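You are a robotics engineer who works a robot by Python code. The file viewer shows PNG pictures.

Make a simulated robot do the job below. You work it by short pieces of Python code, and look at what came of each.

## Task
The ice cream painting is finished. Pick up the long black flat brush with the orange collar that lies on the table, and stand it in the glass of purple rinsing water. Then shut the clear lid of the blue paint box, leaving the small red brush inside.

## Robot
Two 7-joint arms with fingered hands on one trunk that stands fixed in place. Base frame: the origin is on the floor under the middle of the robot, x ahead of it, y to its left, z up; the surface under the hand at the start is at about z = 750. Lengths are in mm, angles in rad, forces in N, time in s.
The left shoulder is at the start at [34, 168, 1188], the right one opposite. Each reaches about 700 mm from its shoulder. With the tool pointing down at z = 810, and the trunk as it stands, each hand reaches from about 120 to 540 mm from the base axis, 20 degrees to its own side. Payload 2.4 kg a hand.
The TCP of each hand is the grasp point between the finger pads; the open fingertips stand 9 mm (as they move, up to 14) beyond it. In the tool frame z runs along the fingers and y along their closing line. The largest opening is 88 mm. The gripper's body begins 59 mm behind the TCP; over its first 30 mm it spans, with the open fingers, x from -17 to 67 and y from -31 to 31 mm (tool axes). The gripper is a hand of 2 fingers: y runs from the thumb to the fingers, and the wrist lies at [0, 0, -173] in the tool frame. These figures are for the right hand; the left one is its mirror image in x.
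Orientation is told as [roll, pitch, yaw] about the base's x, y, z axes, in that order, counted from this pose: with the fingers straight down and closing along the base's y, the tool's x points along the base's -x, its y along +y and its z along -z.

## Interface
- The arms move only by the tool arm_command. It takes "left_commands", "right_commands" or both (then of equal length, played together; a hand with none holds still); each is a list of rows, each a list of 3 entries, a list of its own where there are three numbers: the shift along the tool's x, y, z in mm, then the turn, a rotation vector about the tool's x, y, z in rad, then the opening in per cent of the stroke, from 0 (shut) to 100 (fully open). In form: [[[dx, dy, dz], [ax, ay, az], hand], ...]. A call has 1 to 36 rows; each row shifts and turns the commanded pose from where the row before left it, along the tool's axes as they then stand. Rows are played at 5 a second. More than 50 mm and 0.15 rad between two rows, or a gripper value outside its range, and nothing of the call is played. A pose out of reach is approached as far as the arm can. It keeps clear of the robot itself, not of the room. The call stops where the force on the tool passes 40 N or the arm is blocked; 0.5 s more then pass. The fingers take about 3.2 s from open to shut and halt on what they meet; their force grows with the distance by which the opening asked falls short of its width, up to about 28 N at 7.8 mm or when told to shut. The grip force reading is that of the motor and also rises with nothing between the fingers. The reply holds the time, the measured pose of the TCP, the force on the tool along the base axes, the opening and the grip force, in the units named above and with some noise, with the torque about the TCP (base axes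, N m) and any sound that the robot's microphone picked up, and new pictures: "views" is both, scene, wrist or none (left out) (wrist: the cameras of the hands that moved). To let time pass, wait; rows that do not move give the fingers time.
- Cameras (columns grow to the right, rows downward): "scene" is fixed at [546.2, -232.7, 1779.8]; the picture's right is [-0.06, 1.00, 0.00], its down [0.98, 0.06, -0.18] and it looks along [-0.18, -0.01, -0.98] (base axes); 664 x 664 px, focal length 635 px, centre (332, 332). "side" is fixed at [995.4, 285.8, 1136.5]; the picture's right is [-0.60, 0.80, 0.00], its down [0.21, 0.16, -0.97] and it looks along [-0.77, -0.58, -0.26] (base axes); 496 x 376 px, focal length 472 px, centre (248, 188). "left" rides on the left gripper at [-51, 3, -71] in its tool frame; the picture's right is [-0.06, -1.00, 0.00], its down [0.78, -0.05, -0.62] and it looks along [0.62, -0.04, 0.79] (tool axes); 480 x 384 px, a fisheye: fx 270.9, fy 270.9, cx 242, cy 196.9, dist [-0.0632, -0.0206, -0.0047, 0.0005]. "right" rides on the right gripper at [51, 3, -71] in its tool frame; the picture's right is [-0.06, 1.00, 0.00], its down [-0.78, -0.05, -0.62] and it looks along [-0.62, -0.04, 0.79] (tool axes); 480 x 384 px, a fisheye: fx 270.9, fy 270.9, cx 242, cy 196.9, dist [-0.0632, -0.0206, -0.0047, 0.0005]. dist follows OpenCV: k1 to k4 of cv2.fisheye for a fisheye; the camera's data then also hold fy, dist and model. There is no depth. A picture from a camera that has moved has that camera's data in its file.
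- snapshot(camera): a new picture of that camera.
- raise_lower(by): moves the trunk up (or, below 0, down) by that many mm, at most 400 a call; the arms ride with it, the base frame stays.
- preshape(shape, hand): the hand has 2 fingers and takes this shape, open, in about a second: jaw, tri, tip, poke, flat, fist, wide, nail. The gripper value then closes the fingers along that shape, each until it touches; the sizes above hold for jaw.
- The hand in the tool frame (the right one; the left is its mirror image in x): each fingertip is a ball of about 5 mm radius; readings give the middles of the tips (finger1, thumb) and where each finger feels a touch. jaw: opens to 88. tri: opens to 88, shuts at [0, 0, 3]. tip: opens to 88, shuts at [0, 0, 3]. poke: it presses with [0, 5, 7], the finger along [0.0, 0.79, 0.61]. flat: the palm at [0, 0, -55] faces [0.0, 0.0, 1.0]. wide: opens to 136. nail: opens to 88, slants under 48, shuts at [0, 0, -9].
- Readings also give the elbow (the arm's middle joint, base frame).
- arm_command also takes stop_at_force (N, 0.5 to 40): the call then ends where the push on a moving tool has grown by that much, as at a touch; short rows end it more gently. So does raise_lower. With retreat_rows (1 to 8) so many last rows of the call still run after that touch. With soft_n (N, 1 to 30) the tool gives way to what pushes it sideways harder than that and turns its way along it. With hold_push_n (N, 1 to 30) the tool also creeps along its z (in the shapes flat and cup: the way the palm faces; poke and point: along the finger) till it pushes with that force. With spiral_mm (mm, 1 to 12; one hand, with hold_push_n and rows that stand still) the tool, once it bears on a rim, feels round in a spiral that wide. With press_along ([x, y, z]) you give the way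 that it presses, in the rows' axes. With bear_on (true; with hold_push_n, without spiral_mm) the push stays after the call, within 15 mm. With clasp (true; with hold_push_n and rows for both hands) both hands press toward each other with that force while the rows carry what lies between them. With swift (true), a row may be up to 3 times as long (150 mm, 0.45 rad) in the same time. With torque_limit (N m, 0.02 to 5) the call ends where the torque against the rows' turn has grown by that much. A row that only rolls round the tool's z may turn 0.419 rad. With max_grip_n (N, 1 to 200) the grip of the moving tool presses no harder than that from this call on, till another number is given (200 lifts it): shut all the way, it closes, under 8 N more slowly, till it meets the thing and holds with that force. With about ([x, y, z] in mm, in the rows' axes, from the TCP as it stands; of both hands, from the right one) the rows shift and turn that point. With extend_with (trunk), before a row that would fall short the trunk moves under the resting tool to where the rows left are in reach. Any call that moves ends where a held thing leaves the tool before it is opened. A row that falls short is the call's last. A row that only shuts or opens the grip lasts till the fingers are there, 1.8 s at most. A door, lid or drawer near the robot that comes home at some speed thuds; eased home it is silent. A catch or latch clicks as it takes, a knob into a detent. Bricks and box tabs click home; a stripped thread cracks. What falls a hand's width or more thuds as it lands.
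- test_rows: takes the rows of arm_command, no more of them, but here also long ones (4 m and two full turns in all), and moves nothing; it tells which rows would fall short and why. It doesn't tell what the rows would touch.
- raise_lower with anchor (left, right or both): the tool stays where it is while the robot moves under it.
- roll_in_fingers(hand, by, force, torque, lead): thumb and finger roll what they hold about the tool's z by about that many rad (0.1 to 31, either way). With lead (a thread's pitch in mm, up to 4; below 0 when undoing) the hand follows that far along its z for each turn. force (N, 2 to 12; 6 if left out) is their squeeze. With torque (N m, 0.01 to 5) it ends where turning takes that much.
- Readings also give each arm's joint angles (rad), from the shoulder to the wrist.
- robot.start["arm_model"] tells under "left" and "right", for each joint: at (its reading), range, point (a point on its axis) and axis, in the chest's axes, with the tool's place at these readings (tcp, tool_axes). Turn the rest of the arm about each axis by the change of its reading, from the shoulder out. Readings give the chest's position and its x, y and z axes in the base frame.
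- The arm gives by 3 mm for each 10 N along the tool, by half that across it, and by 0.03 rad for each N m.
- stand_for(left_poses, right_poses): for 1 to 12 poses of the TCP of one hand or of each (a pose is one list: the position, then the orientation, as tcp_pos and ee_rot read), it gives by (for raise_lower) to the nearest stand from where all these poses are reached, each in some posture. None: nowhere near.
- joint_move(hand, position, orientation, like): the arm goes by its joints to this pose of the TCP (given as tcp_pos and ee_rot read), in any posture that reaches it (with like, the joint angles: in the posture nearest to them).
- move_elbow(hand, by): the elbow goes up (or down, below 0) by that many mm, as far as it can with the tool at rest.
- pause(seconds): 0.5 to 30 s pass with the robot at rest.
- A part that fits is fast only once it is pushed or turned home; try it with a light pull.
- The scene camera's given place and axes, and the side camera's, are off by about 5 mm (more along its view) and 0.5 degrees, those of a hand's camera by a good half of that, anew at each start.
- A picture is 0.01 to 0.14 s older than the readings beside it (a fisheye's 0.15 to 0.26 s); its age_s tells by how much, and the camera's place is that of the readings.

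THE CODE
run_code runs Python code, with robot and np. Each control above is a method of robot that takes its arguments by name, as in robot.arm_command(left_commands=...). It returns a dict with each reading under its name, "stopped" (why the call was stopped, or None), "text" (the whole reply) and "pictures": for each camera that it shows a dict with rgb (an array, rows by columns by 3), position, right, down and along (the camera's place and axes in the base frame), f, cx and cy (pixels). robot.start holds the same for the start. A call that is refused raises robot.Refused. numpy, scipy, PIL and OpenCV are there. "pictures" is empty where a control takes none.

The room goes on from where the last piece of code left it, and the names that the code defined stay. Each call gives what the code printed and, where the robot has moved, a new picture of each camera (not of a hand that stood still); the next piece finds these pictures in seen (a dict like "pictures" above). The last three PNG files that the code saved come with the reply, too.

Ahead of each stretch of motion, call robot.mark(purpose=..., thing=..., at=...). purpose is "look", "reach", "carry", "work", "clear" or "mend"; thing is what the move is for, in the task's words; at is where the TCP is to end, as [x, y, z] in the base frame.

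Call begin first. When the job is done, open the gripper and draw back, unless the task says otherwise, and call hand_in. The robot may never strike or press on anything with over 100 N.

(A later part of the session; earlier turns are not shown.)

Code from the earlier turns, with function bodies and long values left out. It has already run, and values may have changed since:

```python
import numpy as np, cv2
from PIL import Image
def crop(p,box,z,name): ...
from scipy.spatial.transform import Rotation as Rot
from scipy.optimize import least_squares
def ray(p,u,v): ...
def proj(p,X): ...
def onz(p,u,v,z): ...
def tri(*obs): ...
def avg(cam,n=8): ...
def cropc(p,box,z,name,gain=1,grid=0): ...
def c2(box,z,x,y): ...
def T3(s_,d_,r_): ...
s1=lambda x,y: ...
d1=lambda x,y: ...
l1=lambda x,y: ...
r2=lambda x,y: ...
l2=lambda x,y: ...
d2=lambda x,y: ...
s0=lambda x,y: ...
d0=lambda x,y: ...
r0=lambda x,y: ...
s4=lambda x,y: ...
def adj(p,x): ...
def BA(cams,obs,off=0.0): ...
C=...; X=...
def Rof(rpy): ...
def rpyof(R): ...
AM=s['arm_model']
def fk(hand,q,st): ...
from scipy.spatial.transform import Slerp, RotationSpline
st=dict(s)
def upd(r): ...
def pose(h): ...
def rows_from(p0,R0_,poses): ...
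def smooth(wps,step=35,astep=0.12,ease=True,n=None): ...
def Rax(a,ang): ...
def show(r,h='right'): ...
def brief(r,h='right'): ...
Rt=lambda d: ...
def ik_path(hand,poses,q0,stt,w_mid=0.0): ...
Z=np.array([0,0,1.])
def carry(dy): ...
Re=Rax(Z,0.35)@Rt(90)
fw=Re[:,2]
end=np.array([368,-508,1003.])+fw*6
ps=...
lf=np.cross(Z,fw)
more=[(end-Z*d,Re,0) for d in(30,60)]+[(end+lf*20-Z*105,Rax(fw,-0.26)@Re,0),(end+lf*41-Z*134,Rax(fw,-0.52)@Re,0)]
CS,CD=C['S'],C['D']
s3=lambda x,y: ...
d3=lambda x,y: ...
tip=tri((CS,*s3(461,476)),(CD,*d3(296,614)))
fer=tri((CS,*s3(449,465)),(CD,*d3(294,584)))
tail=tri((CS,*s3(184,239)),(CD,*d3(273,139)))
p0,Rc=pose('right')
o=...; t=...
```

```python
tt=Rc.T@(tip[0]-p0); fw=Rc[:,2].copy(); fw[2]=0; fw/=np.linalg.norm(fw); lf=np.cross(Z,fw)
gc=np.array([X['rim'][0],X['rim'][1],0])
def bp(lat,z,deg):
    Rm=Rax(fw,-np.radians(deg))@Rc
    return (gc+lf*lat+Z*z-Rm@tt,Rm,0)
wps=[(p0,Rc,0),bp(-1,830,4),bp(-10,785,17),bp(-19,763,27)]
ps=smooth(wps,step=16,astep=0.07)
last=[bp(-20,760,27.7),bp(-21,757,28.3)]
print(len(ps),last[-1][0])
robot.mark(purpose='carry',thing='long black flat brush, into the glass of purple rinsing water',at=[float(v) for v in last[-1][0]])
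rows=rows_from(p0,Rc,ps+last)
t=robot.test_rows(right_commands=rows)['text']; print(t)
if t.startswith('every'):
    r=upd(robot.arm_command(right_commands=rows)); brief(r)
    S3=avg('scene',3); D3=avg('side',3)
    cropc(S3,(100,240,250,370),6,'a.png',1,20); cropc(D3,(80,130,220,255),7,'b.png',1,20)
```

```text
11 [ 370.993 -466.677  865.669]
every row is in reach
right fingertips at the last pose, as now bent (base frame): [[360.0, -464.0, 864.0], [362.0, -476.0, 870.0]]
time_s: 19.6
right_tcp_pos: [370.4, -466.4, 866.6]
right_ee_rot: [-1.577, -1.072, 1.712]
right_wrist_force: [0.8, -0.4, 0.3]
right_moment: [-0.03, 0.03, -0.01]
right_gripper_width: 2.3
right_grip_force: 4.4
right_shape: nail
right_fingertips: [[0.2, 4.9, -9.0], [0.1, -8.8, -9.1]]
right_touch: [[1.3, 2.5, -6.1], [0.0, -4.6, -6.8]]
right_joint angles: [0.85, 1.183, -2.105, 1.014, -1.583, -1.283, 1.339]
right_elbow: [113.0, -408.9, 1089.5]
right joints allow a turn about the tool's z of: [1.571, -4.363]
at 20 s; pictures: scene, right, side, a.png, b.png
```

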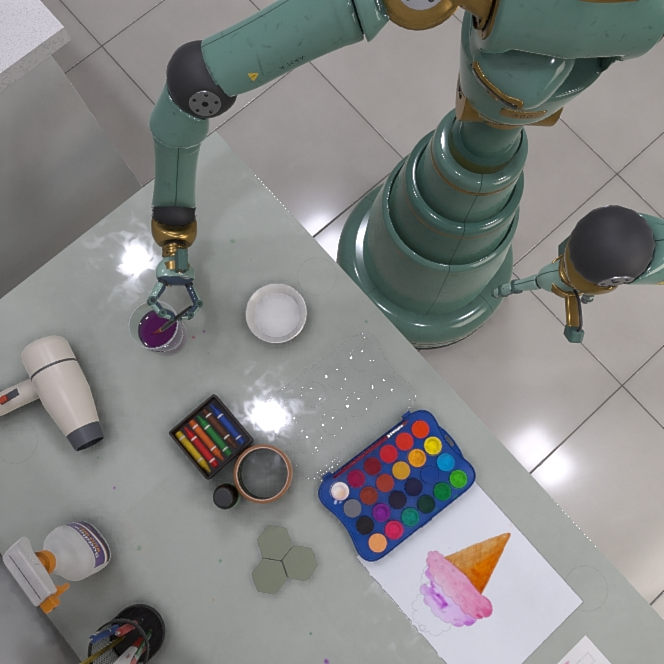

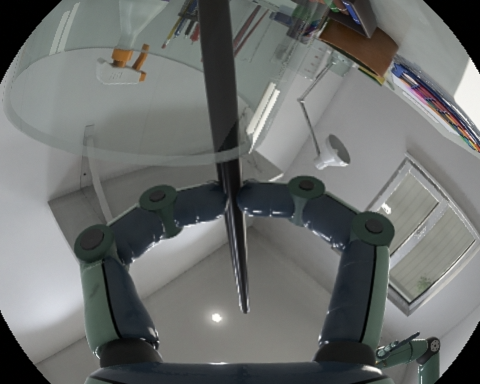

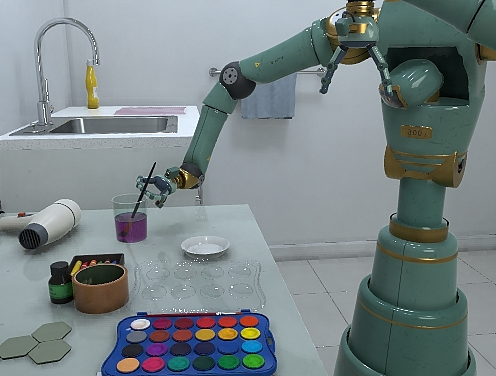

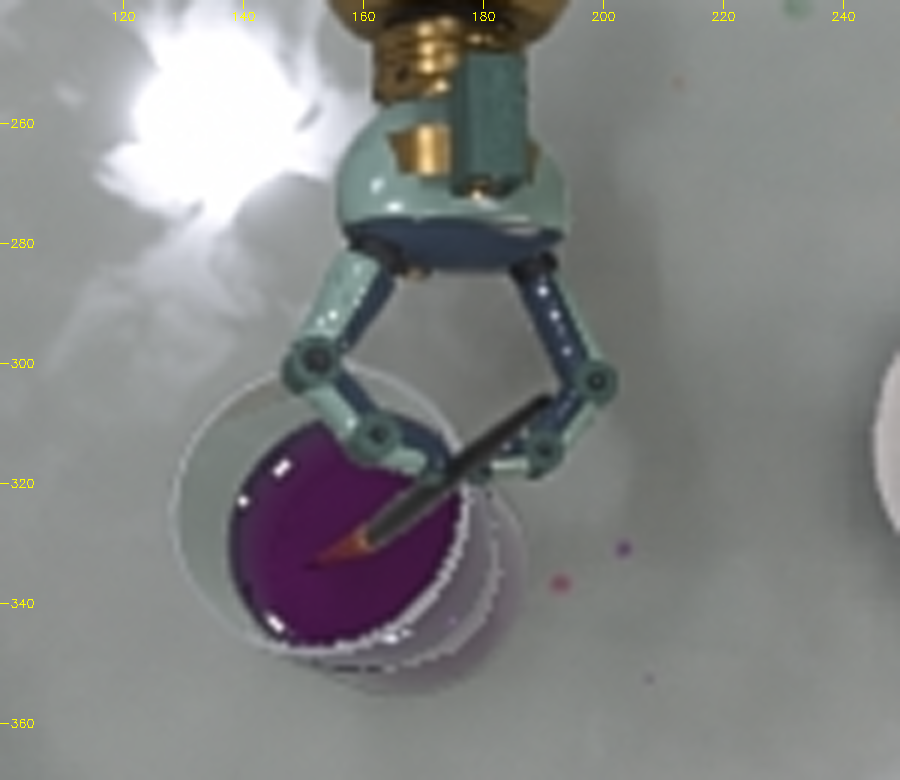

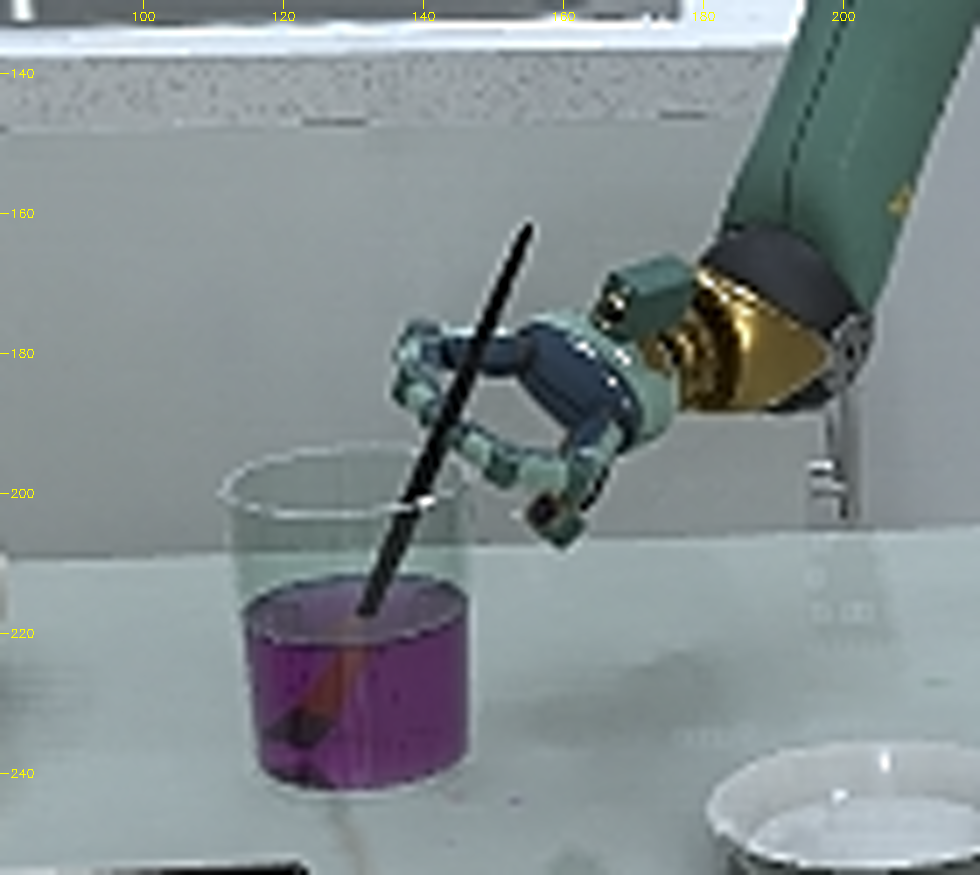

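```python
p0,Rc=pose('right')
robot.mark(purpose='clear',thing='long black flat brush standing in the glass',at=[float(v) for v in p0-Z*2])
ps=[(p0-Z*2,Rc,0),(p0-Z*2,Rc,18),(p0-Z*2,Rc,42)]
r=upd(robot.arm_command(right_commands=rows_from(p0,Rc,ps))); brief(r)
S3=avg('scene',3); D3=avg('side',3)
cropc(S3,(100,240,250,370),6,'a.png',1,20); cropc(D3,(80,130,220,255),7,'b.png',1,20)
```

```text
time_s: 21.7
right_tcp_pos: [369.6, -466.1, 863.8]
right_ee_rot: [-1.577, -1.074, 1.711]
right_wrist_force: [-0.1, 0.6, 1.0]
right_mean force: [-0.17, -0.26, 0.03]
right_moment: [0.01, -0.01, 0.01]
right_gripper_width: 35.4
right_grip_force: 0.0
right_shape: nail
right_fingertips: [[-0.6, 23.7, -7.6], [-0.1, -24.9, -8.8]]
right_joint angles: [0.841, 1.175, -2.103, 1.002, -1.578, -1.286, 1.342]
right_elbow: [115.1, -406.6, 1086.4]
right joints allow a turn about the tool's z of: [1.571, -4.363]
at 22 s; pictures: scene, right, side, a.png, b.png
```

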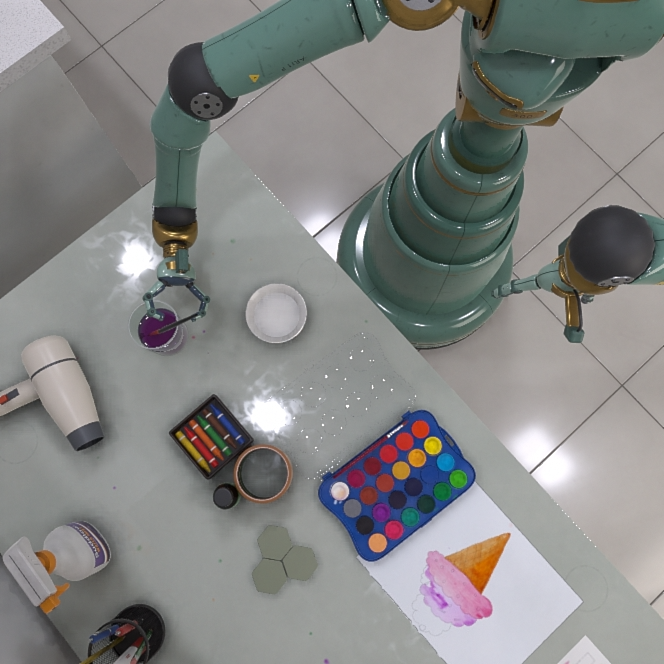

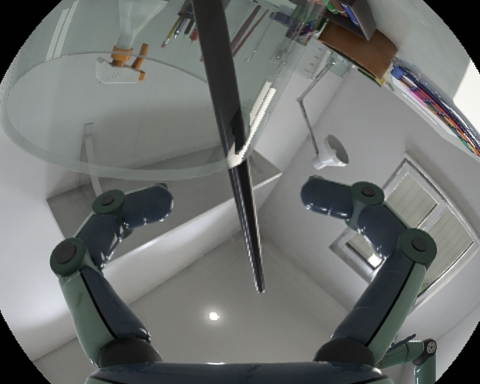

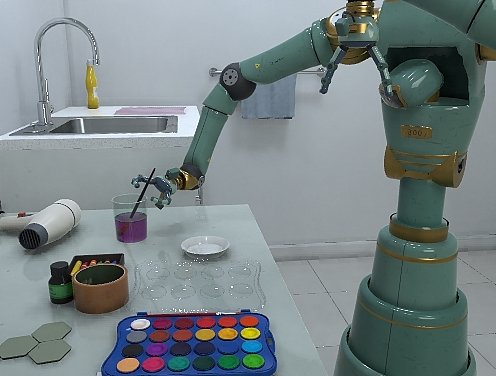

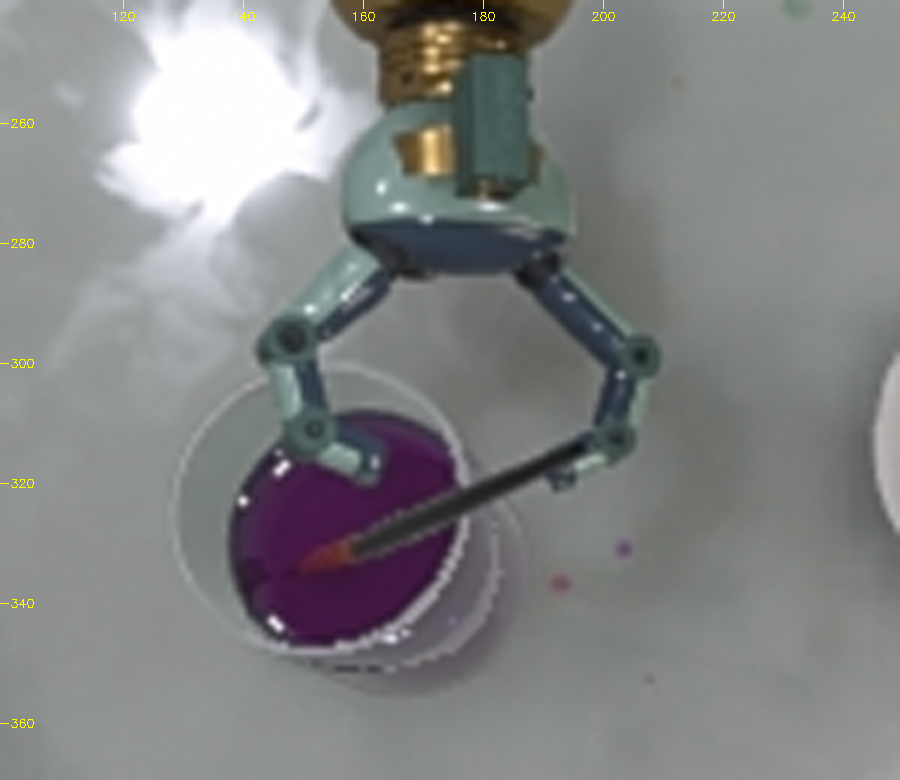

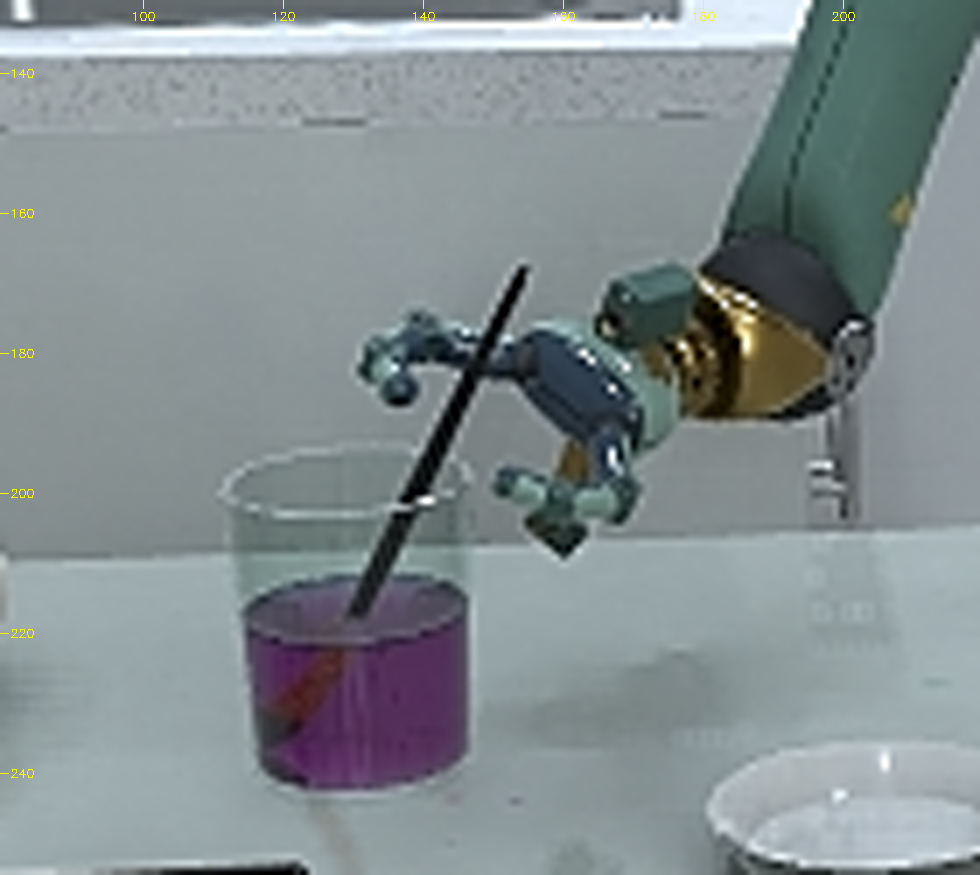

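```python
O=(X['hingeR']+X['hingeL'])/2
hh=(X['white']-X['orange']+X['peach']-X['lgreen']+X['hingeL']-X['hingeR']); hh[2]=0; hh/=np.linalg.norm(hh)
aa=np.cross(Z,hh); print(O,hh,aa)
def B(P): d=np.array(P)-O; return np.array([d@aa,d@hh,d[2]])
def W(a,h,z): return O+aa*a+hh*h+Z*z
for k in('hingeR','hingeL','orange','white','peach','lgreen','wf4','wf3','wf2','wn1','wn2','wn3','tab','green'): print(k,B(X[k]))
for uv in[(314,238),(416,350),(530,473),(660,620)]: print('edge',B(onz(CS,*uv,747)))
def rect(p,org,e1,e2,r1,r2,sc,name,gain=1):
    u=np.arange(r1[0],r1[1],1/sc); v=np.arange(r2[0],r2[1],1/sc); U,V=np.meshgrid(u,v)
    Pw=org+U[...,None]*e1+V[...,None]*e2; uv=proj(p,Pw).astype(np.float32)
    a=cv2.remap(np.asarray(p['rgb'],np.float32),uv[...,0],uv[...,1],cv2.INTER_CUBIC)
    if gain!=1:
        bl=cv2.GaussianBlur(a,(0,0),sc*8); a=128+(a-bl)*gain+(bl-128)*0.7
    a=np.clip(a,0,255).astype(np.uint8).copy()
    for x in range(int(np.ceil(r1[0]/20))*20,int(r1[1]),20):
        cv2.putText(a,str(x),(int((x-r1[0])*sc)-12,12),0,0.4,(255,255,0),1)
        for y in range(int(np.ceil(r2[0]/20))*20,int(r2[1]),20): cv2.circle(a,(int((x-r1[0])*sc),int((y-r2[0])*sc)),1,(255,255,0),-1)
    for y in range(int(np.ceil(r2[0]/20))*20,int(r2[1]),20): cv2.putText(a,str(y),(0,int((y-r2[0])*sc)+4),0,0.4,(255,255,0),1)
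    Image.fromarray(a).save(name)
ee=lambda ph:aa*np.cos(np.radians(ph))+Z*np.sin(np.radians(ph))
nn=lambda ph:-aa*np.sin(np.radians(ph))+Z*np.cos(np.radians(ph))
rect(CS,O,-hh,aa,(-140,180),(-30,170),3,'a.png')
rect(CS,O,-hh,-ee(171.4),(-140,180),(-170,30),3,'b.png',4)
rect(CD,O,-hh,-ee(171.4),(-140,180),(-170,30),3,'c.png',3)
```

```text
[ 524.396 -174.637  757.086] [ 0.646 -0.763  0.   ] [ 0.763  0.646 -0.   ]
hingeR [ -0.097 -79.503   0.01 ]
hingeL [ 0.097 79.503 -0.01 ]
orange [ 31.771 -83.483   0.505]
white [31.563 77.23   0.557]
peach [128.492  77.293   0.555]
lgreen [128.478 -83.152   0.167]
wf4 [-113.235  -74.893   11.534]
wf3 [-113.234  -26.376   11.395]
wf2 [-113.522   21.245   11.471]
wn1 [-59.446  69.08    3.691]
wn2 [-59.904  21.167   3.362]
wn3 [-59.429 -27.033   3.256]
tab [-152.462    0.837   19.412]
green [-160.401 -122.381   -9.958]
edge [-328.585 -138.963  -10.086]
edge [ -72.336 -158.954  -10.086]
edge [ 192.118 -181.97   -10.086]
edge [ 479.109 -199.79   -10.086]
at 22 s; pictures: a.png, b.png, c.png
```

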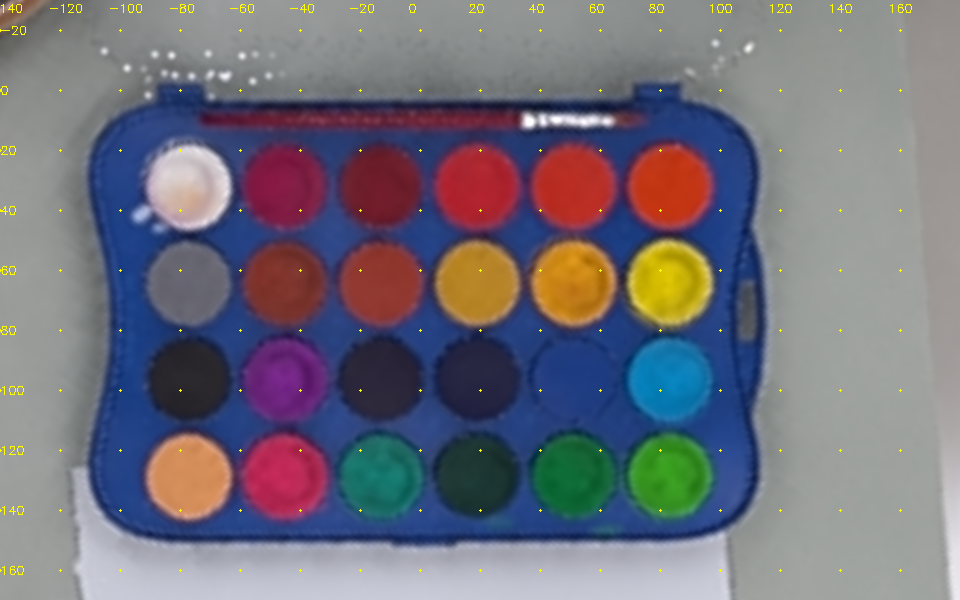

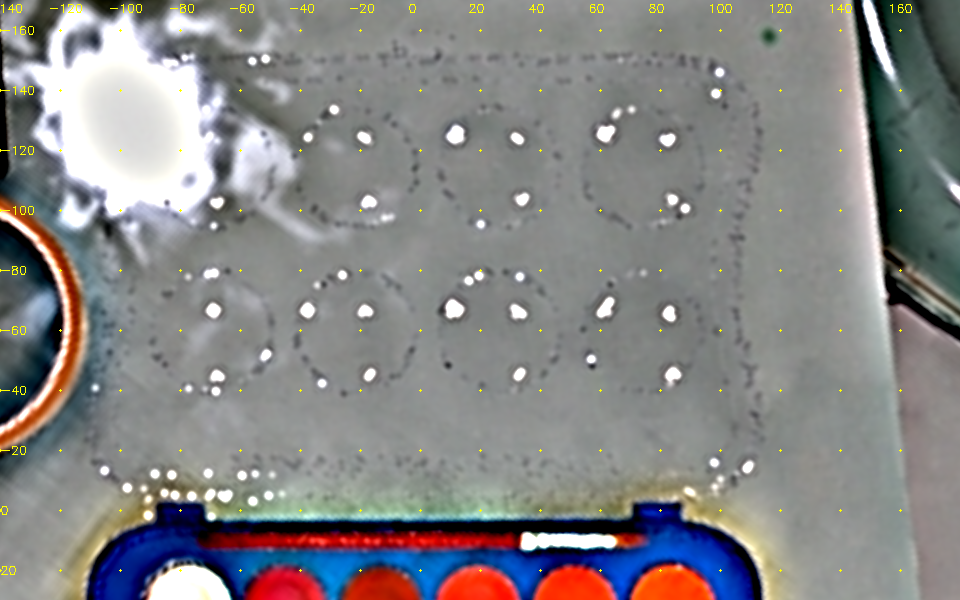

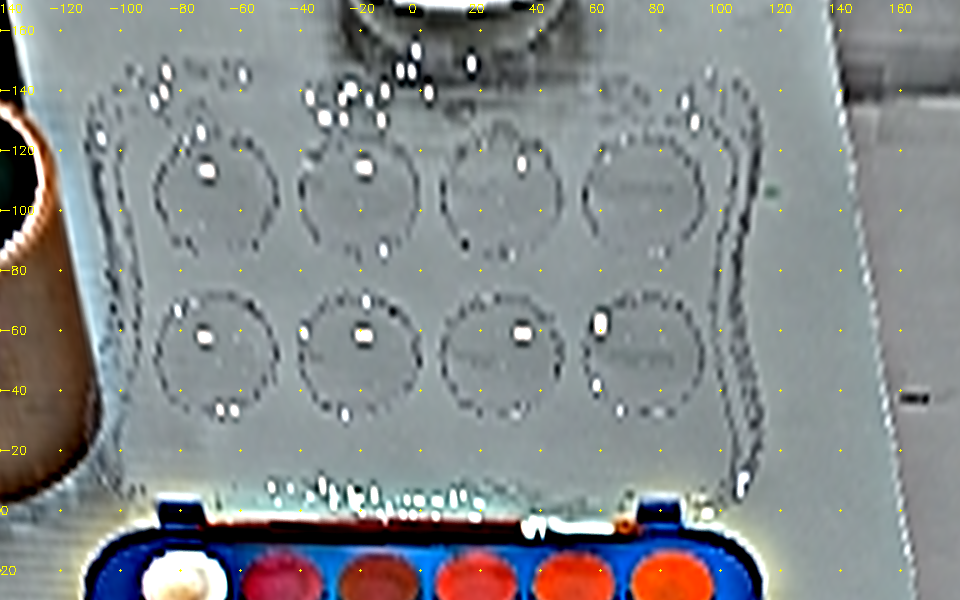

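```python
Or=O+np.array([2,1,3.])
def Rlid(ph,beta,sg,yawoff=0):
    hd=Rax(Z,np.radians(yawoff))@hh
    z=hd*np.cos(np.radians(beta))-Z*np.sin(np.radians(beta))
    a2=np.cross(Z,hd); up=np.cross(z,a2)
    y=sg*(-a2*np.sin(np.radians(ph))+up*np.cos(np.radians(ph)))
    return np.stack([np.cross(y,z),y,z],1)
def Plid(ph,r=122,h=-98,n=3): return Or+ee(ph)*r+nn(ph)*n+hh*h
pl,Rl=pose('left')
for sg in(1,-1):
  for beta in(25,):
    ps=[(Plid(ph),Rlid(ph,beta,sg)) for ph in(171,130,90,50,8)]+[(Or+aa*140+Z*10-hh*10,Rlid(8,45,sg,25))]
    print(sg,robot.stand_for(left_poses=[[float(v) for v in np.r_[p,rpyof(Q)]] for p,Q in ps])['text'])
for dz in(0,-100,-200,-260):
  st2=dict(st); st2['chest position']=np.array(st['chest position'])+Z*dz
  for sg in(1,-1):
    ap=smooth([(pl+Z*dz,Rl,100),(Plid(171,h=-140),Rlid(171,25,sg),25)],step=70,astep=.3,ease=False)
    ps=ap+[(Plid(ph),Rlid(ph,25,sg)) for ph in(171,150,130,110,90,70,50,30,8)]+[(Or+aa*140+Z*10-hh*10,Rlid(8,35,sg,20))]
    o=ik_path('left',ps,st['left_joint angles'],st2,0.5)
    print(dz,sg)
    for i in(len(ap)//2,len(ap),len(ap)+4,-2,-1): print('   ',o[i][0],round(o[i][1],1),round(o[i][2],2),o[i][3][3])
```

```text
1 by: -300.0
-1 by: -300.0
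0 1
    [ 0.413  0.138 -0.781  1.926  0.484 -1.373  2.981] 0.0 0.0 [146.758 185.15  941.778]
    [ 0.2   -0.181 -0.698  1.121  0.496 -0.252  2.712] 0.0 0.0 [ 92.742 101.282 931.411]
    [ 0.316 -0.401  0.091  1.146  1.03  -0.792  3.002] 30.9 0.26 [124.808  63.891 954.02 ]
    [ 0.882 -0.267  2.566  0.035  0.009 -0.373  3.002] 22.3 0.38 [213.036 110.32  991.929]
    [ 1.075 -0.376  2.566  0.144  0.3   -0.046  3.002] 69.6 0.12 [ 240.805   81.81  1033.986]
0 -1
    [ 1.359  0.176 -1.884  1.985  0.437 -1.428  2.441] 0.0 0.0 [ 293.008  188.663 1108.54 ]
    [ 0.928 -0.025 -2.038  1.121 -0.705 -0.573  2.198] 0.0 0.0 [ 232.584  136.054 1005.398]
    [ 0.941  0.332 -1.476  1.444  0.117 -0.349  2.483] 0.0 0.0 [ 240.407  229.523 1022.838]
    [ 1.113  0.116 -2.128  0.701  1.571  0.321  3.002] 23.8 0.13 [ 263.173  175.466 1042.385]
    [ 1.017 -0.202 -1.492  0.21   1.204 -0.066  3.001] 69.7 0.03 [ 247.965   86.148 1041.594]
-100 1
    [ 0.477  0.046 -0.698  2.036  0.496 -1.61   3.002] 0.0 0.0 [163.957 161.93  849.76 ]
    [ 0.092 -0.236 -0.617  1.591  0.218 -0.672  2.872] 0.0 0.0 [ 65.872  88.634 830.25 ]
    [ 0.297 -0.401  0.015  1.361  1.108 -0.83   3.002] 50.8 0.47 [120.247  61.971 853.156]
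    [ 1.176 -0.401  2.566  0.482  0.029 -0.634  3.002] 54.0 0.45 [253.335  75.42  956.575]
    [ 1.273 -0.38   2.566  0.209  1.563  0.189  1.805] 22.3 0.02 [266.893  80.865 977.844]
-100 -1
    [ 1.502  0.183 -1.805  2.081  0.604 -1.488  2.437] 0.0 0.0 [ 301.967  190.08  1048.404]
    [ 1.228  0.071 -2.054  1.591 -0.292 -0.771  1.954] 0.0 0.0 [279.248 162.148 971.164]
    [ 1.118  0.411 -1.418  1.719  0.411 -0.59   2.352] 0.0 0.0 [262.072 250.217 965.922]
    [ 0.864  0.251 -0.988  0.97   1.574 -0.393  2.123] 0.0 0.0 [238.032 212.021 914.45 ]
    [ 1.133 -0.236 -1.066  0.211  1.057 -0.251  2.778] 22.3 0.02 [266.928  80.672 978.087]
-200 1
    [ 0.566 -0.095 -0.597  2.092  0.49  -1.851  3.002] 0.0 0.0 [184.541 126.155 765.854]
    [ 0.159 -0.311 -0.642  1.869  0.102 -1.037  3.002] 0.0 0.0 [ 82.015  68.924 739.658]
    [ 0.365 -0.401 -0.044  1.468  1.186 -0.814  3.002] 69.9 0.67 [135.705  60.489 760.089]
    [ 0.535 -0.401 -0.204  1.44   2.862  0.925  2.724] 30.8 0.55 [171.76   56.472 781.923]
    [ 1.367 -0.35   0.554  0.035  2.862  0.437  2.568] 6.0 0.01 [290.376  88.064 944.422]
-200 -1
    [ 1.644  0.191 -1.706  2.132  0.785 -1.526  2.418] 0.0 0.0 [304.796 191.736 989.167]
    [ 1.5    0.116 -1.976  1.869  0.022 -0.881  1.845] 0.0 0.0 [302.062 173.35  943.299]
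    [ 1.33   0.428 -1.338  1.841  0.675 -0.774  2.301] 0.0 0.0 [281.807 255.064 919.177]
    [ 0.948  0.358 -0.922  1.31   1.154 -0.596  2.683] 0.0 0.0 [247.634 241.507 837.599]
    [ 1.162 -0.16  -0.737  0.577  0.58  -0.627  3.002] 0.0 0.0 [279.185 105.76  888.272]
-260 1
    [ 0.64  -0.188 -0.536  2.1    0.482 -1.986  3.002] 0.0 0.0 [198.763 102.922 721.998]
    [ 0.234 -0.401 -0.622  1.97   0.074 -1.242  3.002] 2.0 0.02 [ 98.988  46.841 693.594]
    [ 0.464 -0.401 -0.063  1.463  1.241 -0.793  3.002] 81.3 0.78 [157.776  59.998 711.483]
    [ 0.605 -0.401 -0.239  1.563  2.862  1.097  2.747] 29.0 0.56 [185.457  55.59  732.235]
    [ 1.059 -0.401 -0.112  0.773  2.862  0.818  3.002] 11.8 0.25 [257.616  58.744 818.211]
-260 -1
    [ 1.725  0.197 -1.641  2.139  0.896 -1.541  2.396] 0.0 0.0 [303.548 193.117 953.016]
    [ 1.648  0.141 -1.889  1.966  0.222 -0.909  1.777] 0.0 0.0 [305.623 179.29  925.548]
    [ 1.469  0.418 -1.284  1.844  0.842 -0.858  2.27 ] 0.0 0.0 [289.96  252.763 895.407]
    [ 1.039  0.382 -0.888  1.412  1.108 -0.728  2.825] 0.0 0.0 [259.125 248.128 799.261]
    [ 1.177 -0.167 -0.563  0.756  0.447 -0.85   3.002] 0.0 0.0 [282.115 107.753 834.473]
at 22 s; pictures: scene, side
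```

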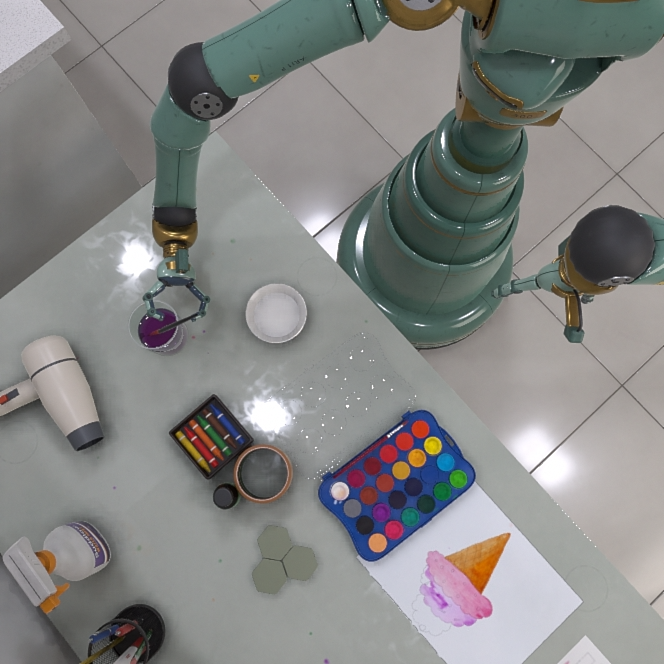

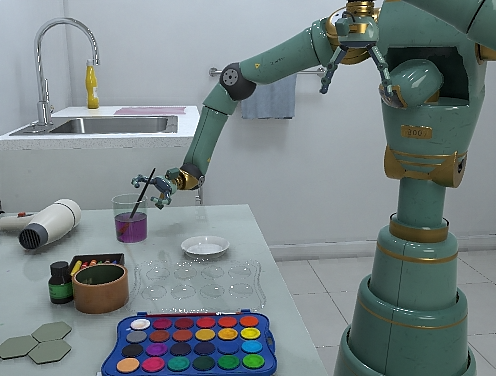

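```python
p0,Rc=pose('right')
fw=Rc[:,2].copy()
Rb=Rax(fw,np.radians(12))@Rc
pb=p0-fw*90+Z*45
ps_back=smooth([(p0,Rc,42),(p0-fw*45+Z*6,Rc,55),(pb,Rc,70)],step=26)
up_=[(pb+Z*d,Rc,70) for d in(40,80,120,160,220)]
print(pb,robot.test_rows(right_commands=rows_from(p0,Rc,ps_back+up_))['text'])
for x in ik_path('right',ps_back+up_,st['right_joint angles'],st): print('   ',x[0],round(x[1],1),x[3][3])
for (b_,yo,h_) in[(25,0,-50),(30,10,-40),(30,20,-20),(35,20,-10),(25,20,0)]:
    ps=[(Plid(ph),Rlid(ph,22,-1)) for ph in(171,130,90,50,8)]+[(Or+aa*138+Z*12+hh*h_,Rlid(8,b_,-1,yo))]
    print(b_,yo,h_,robot.stand_for(left_poses=[[float(v) for v in np.r_[p,rpyof(Q)]] for p,Q in ps])['text'])
```

```text
[ 280.416 -478.191  908.534] every row is in reach
right fingertips at the last pose, as now bent (base frame): [[270.0, -460.0, 1117.0], [275.0, -502.0, 1141.0]]
    [ 0.824  1.173 -2.106  0.995 -1.574 -1.302  1.348] 0.0 [ 112.029 -408.543 1087.545]
    [ 0.808  1.208 -2.113  1.037 -1.578 -1.333  1.331] 0.0 [ 104.437 -412.848 1092.434]
    [ 0.792  1.253 -2.123  1.092 -1.586 -1.369  1.312] 0.0 [  95.    -418.032 1099.608]
    [ 0.786  1.307 -2.133  1.154 -1.603 -1.394  1.294] 0.0 [  85.281 -423.411 1109.302]
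    [ 0.799  1.383 -2.137  1.239 -1.638 -1.4    1.274] 0.0 [  72.822 -429.77  1124.452]
    [ 0.815  1.451 -2.135  1.309 -1.674 -1.392  1.263] 0.0 [  61.687 -434.096 1137.964]
    [ 0.823  1.484 -2.132  1.342 -1.692 -1.385  1.259] 0.0 [  56.046 -435.788 1144.584]
    [ 0.875  1.652 -2.04   1.505 -1.797 -1.255  1.266] 0.0 [  27.562 -439.928 1177.502]
    [ 0.89   1.799 -1.93   1.637 -1.872 -1.135  1.303] 0.0 [   0.858 -437.625 1205.539]
    [ 0.883  1.928 -1.815  1.743 -1.924 -1.035  1.363] 0.0 [ -21.619 -431.044 1230.673]
    [ 0.863  2.043 -1.698  1.826 -1.959 -0.954  1.441] 0.0 [ -39.589 -421.612 1254.132]
    [ 0.813  2.195 -1.523  1.905 -1.99  -0.871  1.587] 0.0 [ -58.227 -403.802 1288.005]
25 0 -50 by: -300.0
30 10 -40 by: -300.0
30 20 -20 by: -400.0
35 20 -10 by: -400.0
25 20 0 by: -400.0
at 22 s; pictures: scene, side
```

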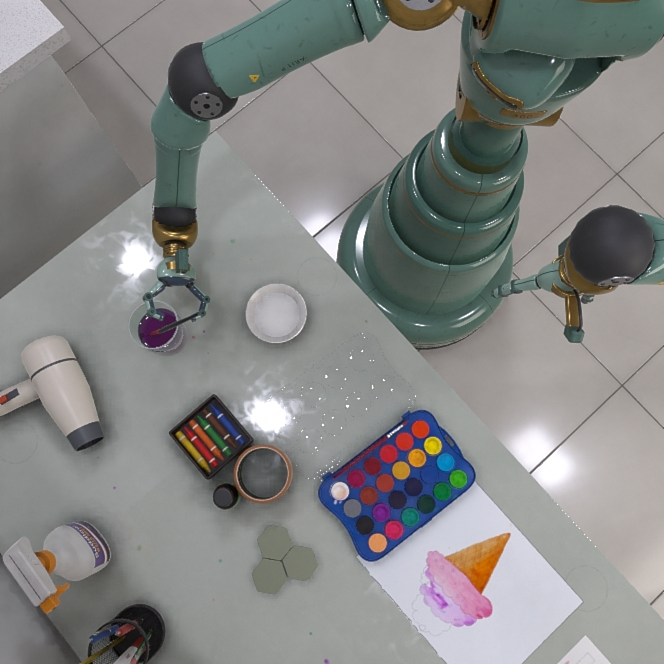

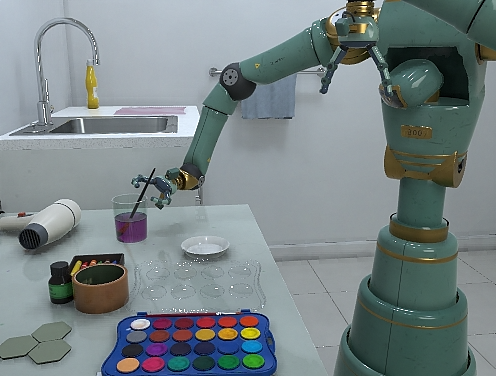

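```python
sh=np.array([34,167,1188.])
def sf(p,Q): return robot.stand_for(left_poses=[[float(v) for v in np.r_[p,rpyof(Q)]]])['text']
for (a_,h_,z_,b_,yo) in[(60,-98,20,25,0),(80,-98,20,25,0),(100,-98,20,25,0),(122,-98,20,25,0),(138,-98,12,25,0),(138,-70,12,25,0),(138,-70,12,25,15),(138,-50,12,25,15),(138,-30,12,25,15),(138,-10,12,25,15),(138,10,12,25,15),(138,50,12,25,15),(170,50,12,25,15)]:
    p=Or+aa*a_+hh*h_+Z*z_; Q=Rlid(8,b_,-1,yo); w=p-173*Q[:,2]
    print(a_,h_,b_,yo,sf(p,Q),[round(np.linalg.norm(w-sh-Z*d)) for d in(0,-100,-150,-200,-300,-400)])
```

```text
60 -98 25 0 by: -200.0 [513, 454, 430, 411, 390, 394]
80 -98 25 0 by: -200.0 [522, 464, 441, 422, 402, 405]
100 -98 25 0 by: -200.0 [531, 474, 452, 434, 414, 417]
122 -98 25 0 by: -200.0 [542, 487, 465, 447, 428, 431]
138 -98 25 0 by: -300.0 [555, 500, 477, 460, 439, 441]
138 -70 25 0 by: -300.0 [572, 518, 497, 480, 460, 462]
138 -70 25 15 by: -300.0 [556, 500, 478, 460, 439, 441]
138 -50 25 15 by: -300.0 [569, 515, 493, 476, 456, 457]
138 -30 25 15 by: -400.0 [582, 530, 509, 492, 473, 474]
138 -10 25 15 by: -400.0 [596, 545, 524, 508, 489, 491]
138 10 25 15 by: -400.0 [610, 560, 540, 525, 507, 508]
138 50 25 15 by: -400.0 [639, 592, 573, 558, 541, 543]
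170 50 25 15 by: -400.0 [653, 606, 588, 574, 557, 558]
at 22 s; pictures: scene, side
```

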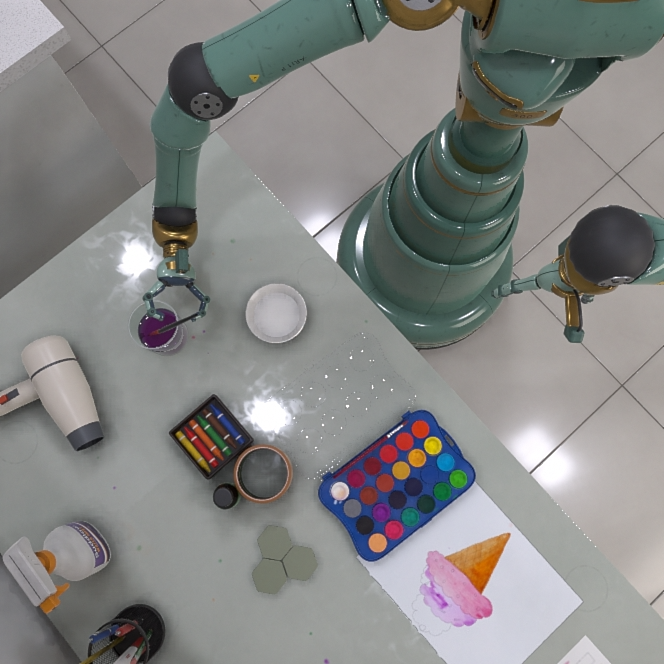

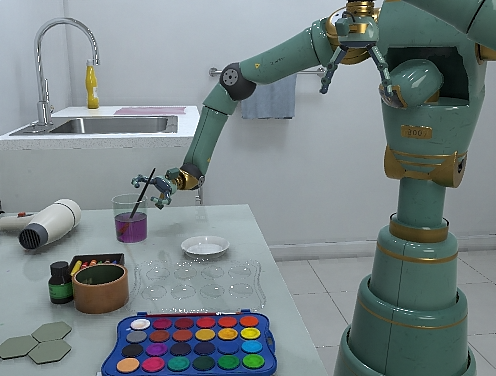

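```python
robot.mark(purpose='clear',thing='long black flat brush standing in the glass',at=[float(v) for v in pb])
r=upd(robot.arm_command(right_commands=rows_from(p0,Rc,ps_back))); print(r['stopped'],r['right_tcp_pos'])
if not r['stopped']:
    pl,Rl=pose('left')
    robot.mark(purpose='reach',thing='clear lid of the blue paint box',at=[float(v) for v in Plid(171)])
    r=upd(robot.raise_lower(by=-220,anchor='right')); print(r['text'])
```

```text
None [280.3, -479.5, 908.3]
time_s: 27.3
left_tcp_pos: [377.0, -5.5, 834.7]
left_ee_rot: [0.002, 0.121, -0.003]
left_wrist_force: [-0.8, -0.6, 0.5]
left_moment: [0.02, -0.03, 0.01]
left_gripper_width: 87.9
left_grip_force: 0.0
left_shape: jaw
left_fingertips: [[0.1, 48.8, 3.5], [0.3, -49.7, 3.2]]
left_joint angles: [1.51, 0.274, -1.112, 1.768, 1.522, -2.011, 3.025]
left_elbow: [328.2, 217.1, 911.3]
right_tcp_pos: [280.9, -479.4, 909.7]
right_ee_rot: [-1.572, -1.074, 1.709]
right_wrist_force: [-0.9, 0.0, -1.0]
right_moment: [0.02, 0.0, -0.02]
right_gripper_width: 62.9
right_grip_force: 0.1
right_shape: nail
right_fingertips: [[0.3, 35.9, -2.6], [-0.3, -36.0, -2.7]]
right_joint angles: [0.918, 2.295, -1.595, 1.943, -2.016, -0.983, 1.606]
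right_elbow: [-37.9, -386.9, 1083.6]
trunk travel left (down, up): [-197.0, 652.0]
chest position: [51.2, -2.0, 967.0]
chest axes: [[0.9817, 0.0003, -0.1902], [0.0, 1.0, 0.0016], [0.1902, -0.0016, 0.9817]]
the left hand was carried 17.0 mm aside
at 27 s; pictures: scene, right, left, side
```

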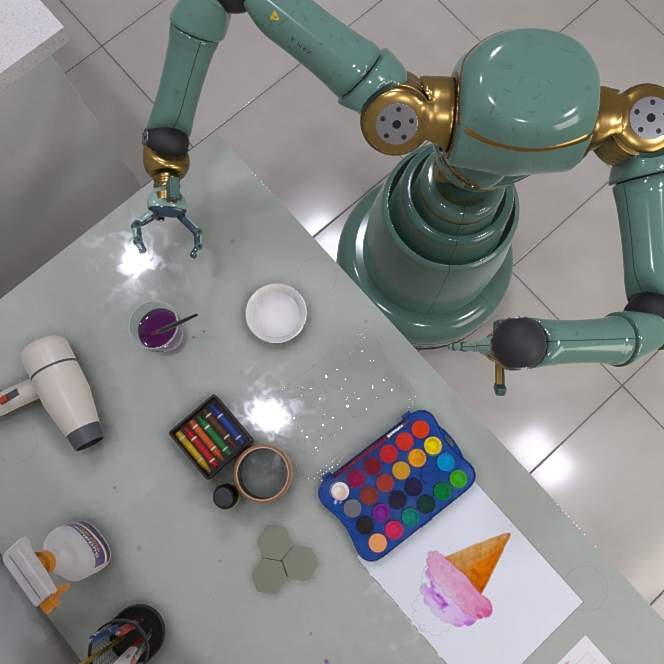

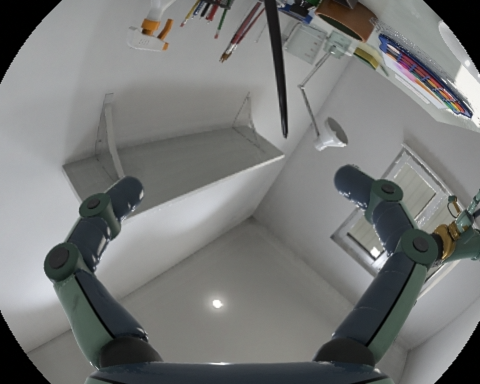

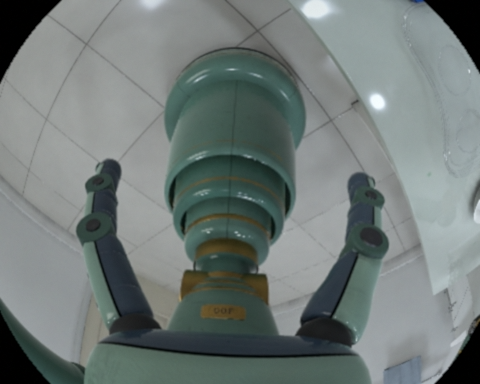

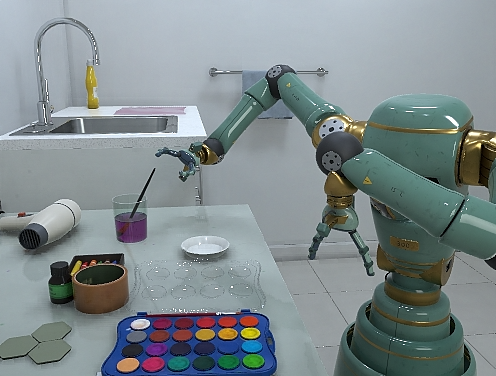

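```python
L2=avg('left',5); cropc(L2,(330,0,480,220),5,'a.png',3,20)
pl,Rl=pose('left')
beta=27
pre=Plid(171.4,r=119,h=-132,n=0)+Z*12; Rpre=Rlid(171.4,beta,-1)
print(pre,Rot.from_matrix(Rl.T@Rpre).magnitude())
Rmid=Slerp([0,1],Rot.from_matrix([Rl,Rpre]))(0.8).as_matrix()
ap=smooth([(pl,Rl,100),(pre-hh*32+Z*14+aa*12,Rmid,38),(pre,Rpre,28)],step=25,astep=.135)
arc=[(Plid(ph,r=119,h=-94),Rlid(ph,beta,-1),20) for ph in(171,150,130,110,90,70,50,30,10)]+[(Plid(10,h=-130),Rlid(10,beta,-1),20),(Or+aa*140+Z*30-hh*10,Rlid(10,40,-1,15),0)]
print(len(ap))
print(robot.test_rows(left_commands=rows_from(pl,Rl,ap+arc))['text'])
for x in ik_path('left',ap[1::2]+arc,st['left_joint angles'],st): print('   ',x[0],round(x[1],1),x[3][3],x[3][5])
```

```text
[ 351.304 -148.911  789.881] 2.4840407073195494
21
every row is in reach
left fingertips at the last pose, as now bent (base frame): [[606.0, -52.0, 750.0], [648.0, -102.0, 825.0]]
    [ 1.524  0.253 -1.147  1.817  1.467 -2.001  2.954] 0.0 [330.262 211.083 912.806] [ 377.128  -17.062 1006.699]
    [ 1.551  0.224 -1.213  1.929  1.366 -1.98   2.848] 0.0 [332.489 202.521 917.988] [ 340.72   -33.51  1003.336]
    [ 1.58   0.196 -1.289  2.027  1.251 -1.946  2.735] 0.0 [334.369 194.298 923.697] [307.304 -44.831 995.443]
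    [ 1.612  0.172 -1.374  2.111  1.124 -1.895  2.616] 0.0 [335.815 187.307 929.704] [278.204 -51.136 983.451]
    [ 1.644  0.154 -1.468  2.182  0.982 -1.826  2.493] 0.0 [336.852 182.171 935.786] [254.607 -52.902 968.02 ]
    [ 1.676  0.144 -1.571  2.236  0.828 -1.736  2.369] 0.0 [337.553 179.227 941.7  ] [237.46  -50.936 950.001]
    [ 1.707  0.141 -1.679  2.273  0.662 -1.625  2.244] 0.0 [337.985 178.505 947.212] [227.377 -46.317 930.386]
    [ 1.737  0.143 -1.788  2.286  0.489 -1.489  2.122] 0.0 [338.202 179.662 952.177] [224.575 -40.321 910.252]
    [ 1.762  0.152 -1.893  2.264  0.315 -1.317  2.002] 0.0 [338.199 182.798 956.382] [231.967 -34.774 889.762]
    [ 1.78   0.161 -1.974  2.205  0.164 -1.13   1.906] 0.0 [338.074 185.9   959.141] [247.845 -31.608 871.904]
    [ 1.746  0.077 -1.985  1.998  0.141 -0.991  1.88 ] 0.0 [338.306 163.477 949.458] [275.946 -60.42  854.366]
    [ 1.734  0.173 -1.815  2.049  0.291 -0.993  2.039] 0.0 [337.656 187.787 950.832] [286.217 -51.728 895.612]
    [ 1.711  0.271 -1.666  2.06   0.434 -0.968  2.191] 0.0 [334.38  213.554 948.81 ] [305.887 -35.075 927.94 ]
    [ 1.672  0.366 -1.538  2.031  0.571 -0.918  2.335] 0.0 [328.342 238.697 942.151] [332.811 -12.281 949.504]
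    [ 1.612  0.446 -1.432  1.968  0.696 -0.855  2.472] 0.0 [320.398 259.759 930.484] [363.741  13.904 957.704]
    [ 1.533  0.502 -1.346  1.877  0.806 -0.785  2.606] 0.0 [311.851 274.351 914.27 ] [394.947  40.323 951.55 ]
    [ 1.439  0.53  -1.274  1.772  0.896 -0.715  2.744] 0.0 [303.507 281.62  894.17 ] [422.664  63.79  931.783]
    [ 1.331  0.529 -1.209  1.662  0.964 -0.651  2.895] 0.0 [295.165 281.829 870.754] [443.551  81.475 900.788]
    [ 1.145  0.471 -1.04   1.561  0.988 -0.656  3.002] 0.0 [280.736 269.18  830.646] [455.092  91.25  862.3  ]
    [ 1.07   0.585 -0.98   1.706  0.995 -0.682  3.002] 0.0 [260.374 297.924 824.698] [434.085 120.632 862.821]
    [ 1.245 -0.061 -0.704  0.977  0.573 -0.994  3.002] 0.0 [311.33  133.495 850.287] [517.862   0.091 901.36 ]
at 27 s; pictures: scene, side, a.png
```

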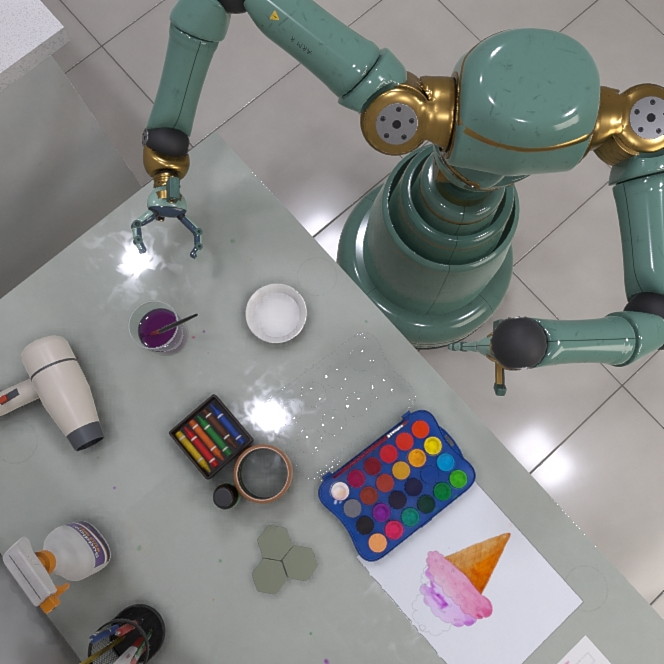

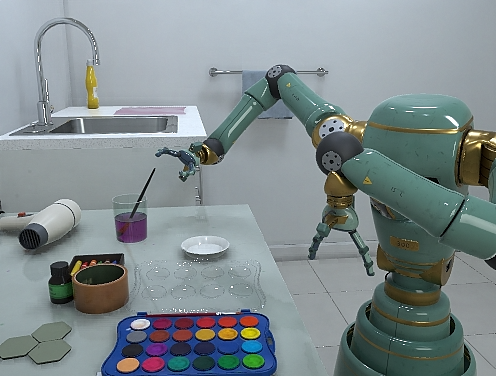

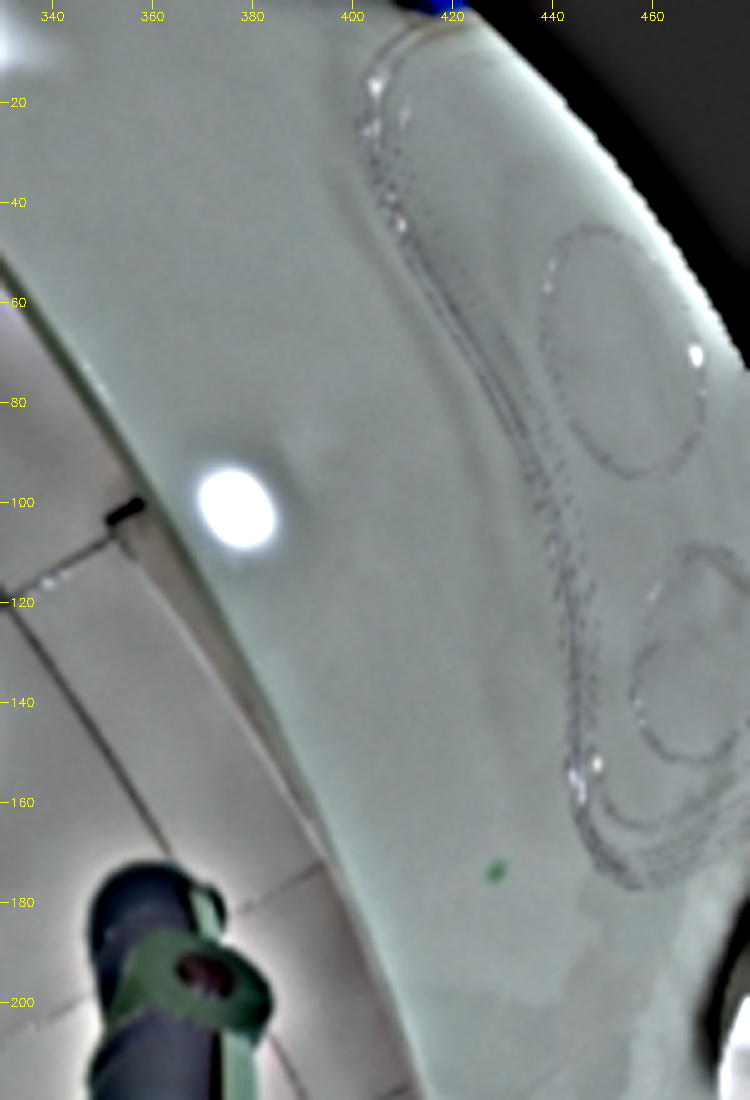

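```python
L2pose=(pl.copy(),Rl.copy())
Rmid=Slerp([0,1],Rot.from_matrix([Rl,Rpre]))(0.72).as_matrix()
ap=smooth([(pl,Rl,100),(pre-hh*25+Z*20+aa*28,Rmid,34),(pre,Rpre,28)],step=25,astep=.135)
t=robot.test_rows(left_commands=rows_from(pl,Rl,ap+arc))['text']; print(t)
if t.startswith('every'):
    robot.mark(purpose='reach',thing='clear lid of the blue paint box',at=[float(v) for v in Plid(171.4,r=119,h=-94)])
    r=upd(robot.arm_command(left_commands=rows_from(pl,Rl,ap))); brief(r,'left')
    L3=avg('left',6); cropc(L3,(100,20,380,384),3,'a.png',2.5,20)
    D3=avg('side',3); cropc(D3,(210,220,320,320),8,'b.png',1.5,20)
```

```text
every row is in reach
left fingertips at the last pose, as now bent (base frame): [[606.0, -52.0, 750.0], [648.0, -102.0, 825.0]]
time_s: 32.5
left_tcp_pos: [351.3, -146.5, 790.2]
left_ee_rot: [1.095, -0.143, -2.371]
left_wrist_force: [-0.1, 0.7, 0.6]
left_moment: [0.03, 0.01, 0.02]
left_gripper_width: 26.0
left_grip_force: 0.0
left_shape: jaw
left_fingertips: [[-0.6, 18.2, 2.7], [-0.6, -18.3, 2.9]]
left_joint angles: [1.888, 0.12, -2.068, 2.208, 0.119, -1.082, 2.033]
left_elbow: [336.3, 175.6, 987.4]
left joints allow a turn about the tool's z of: [1.571, -2.793]
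at 32 s; pictures: scene, left, side, a.png, b.png
```

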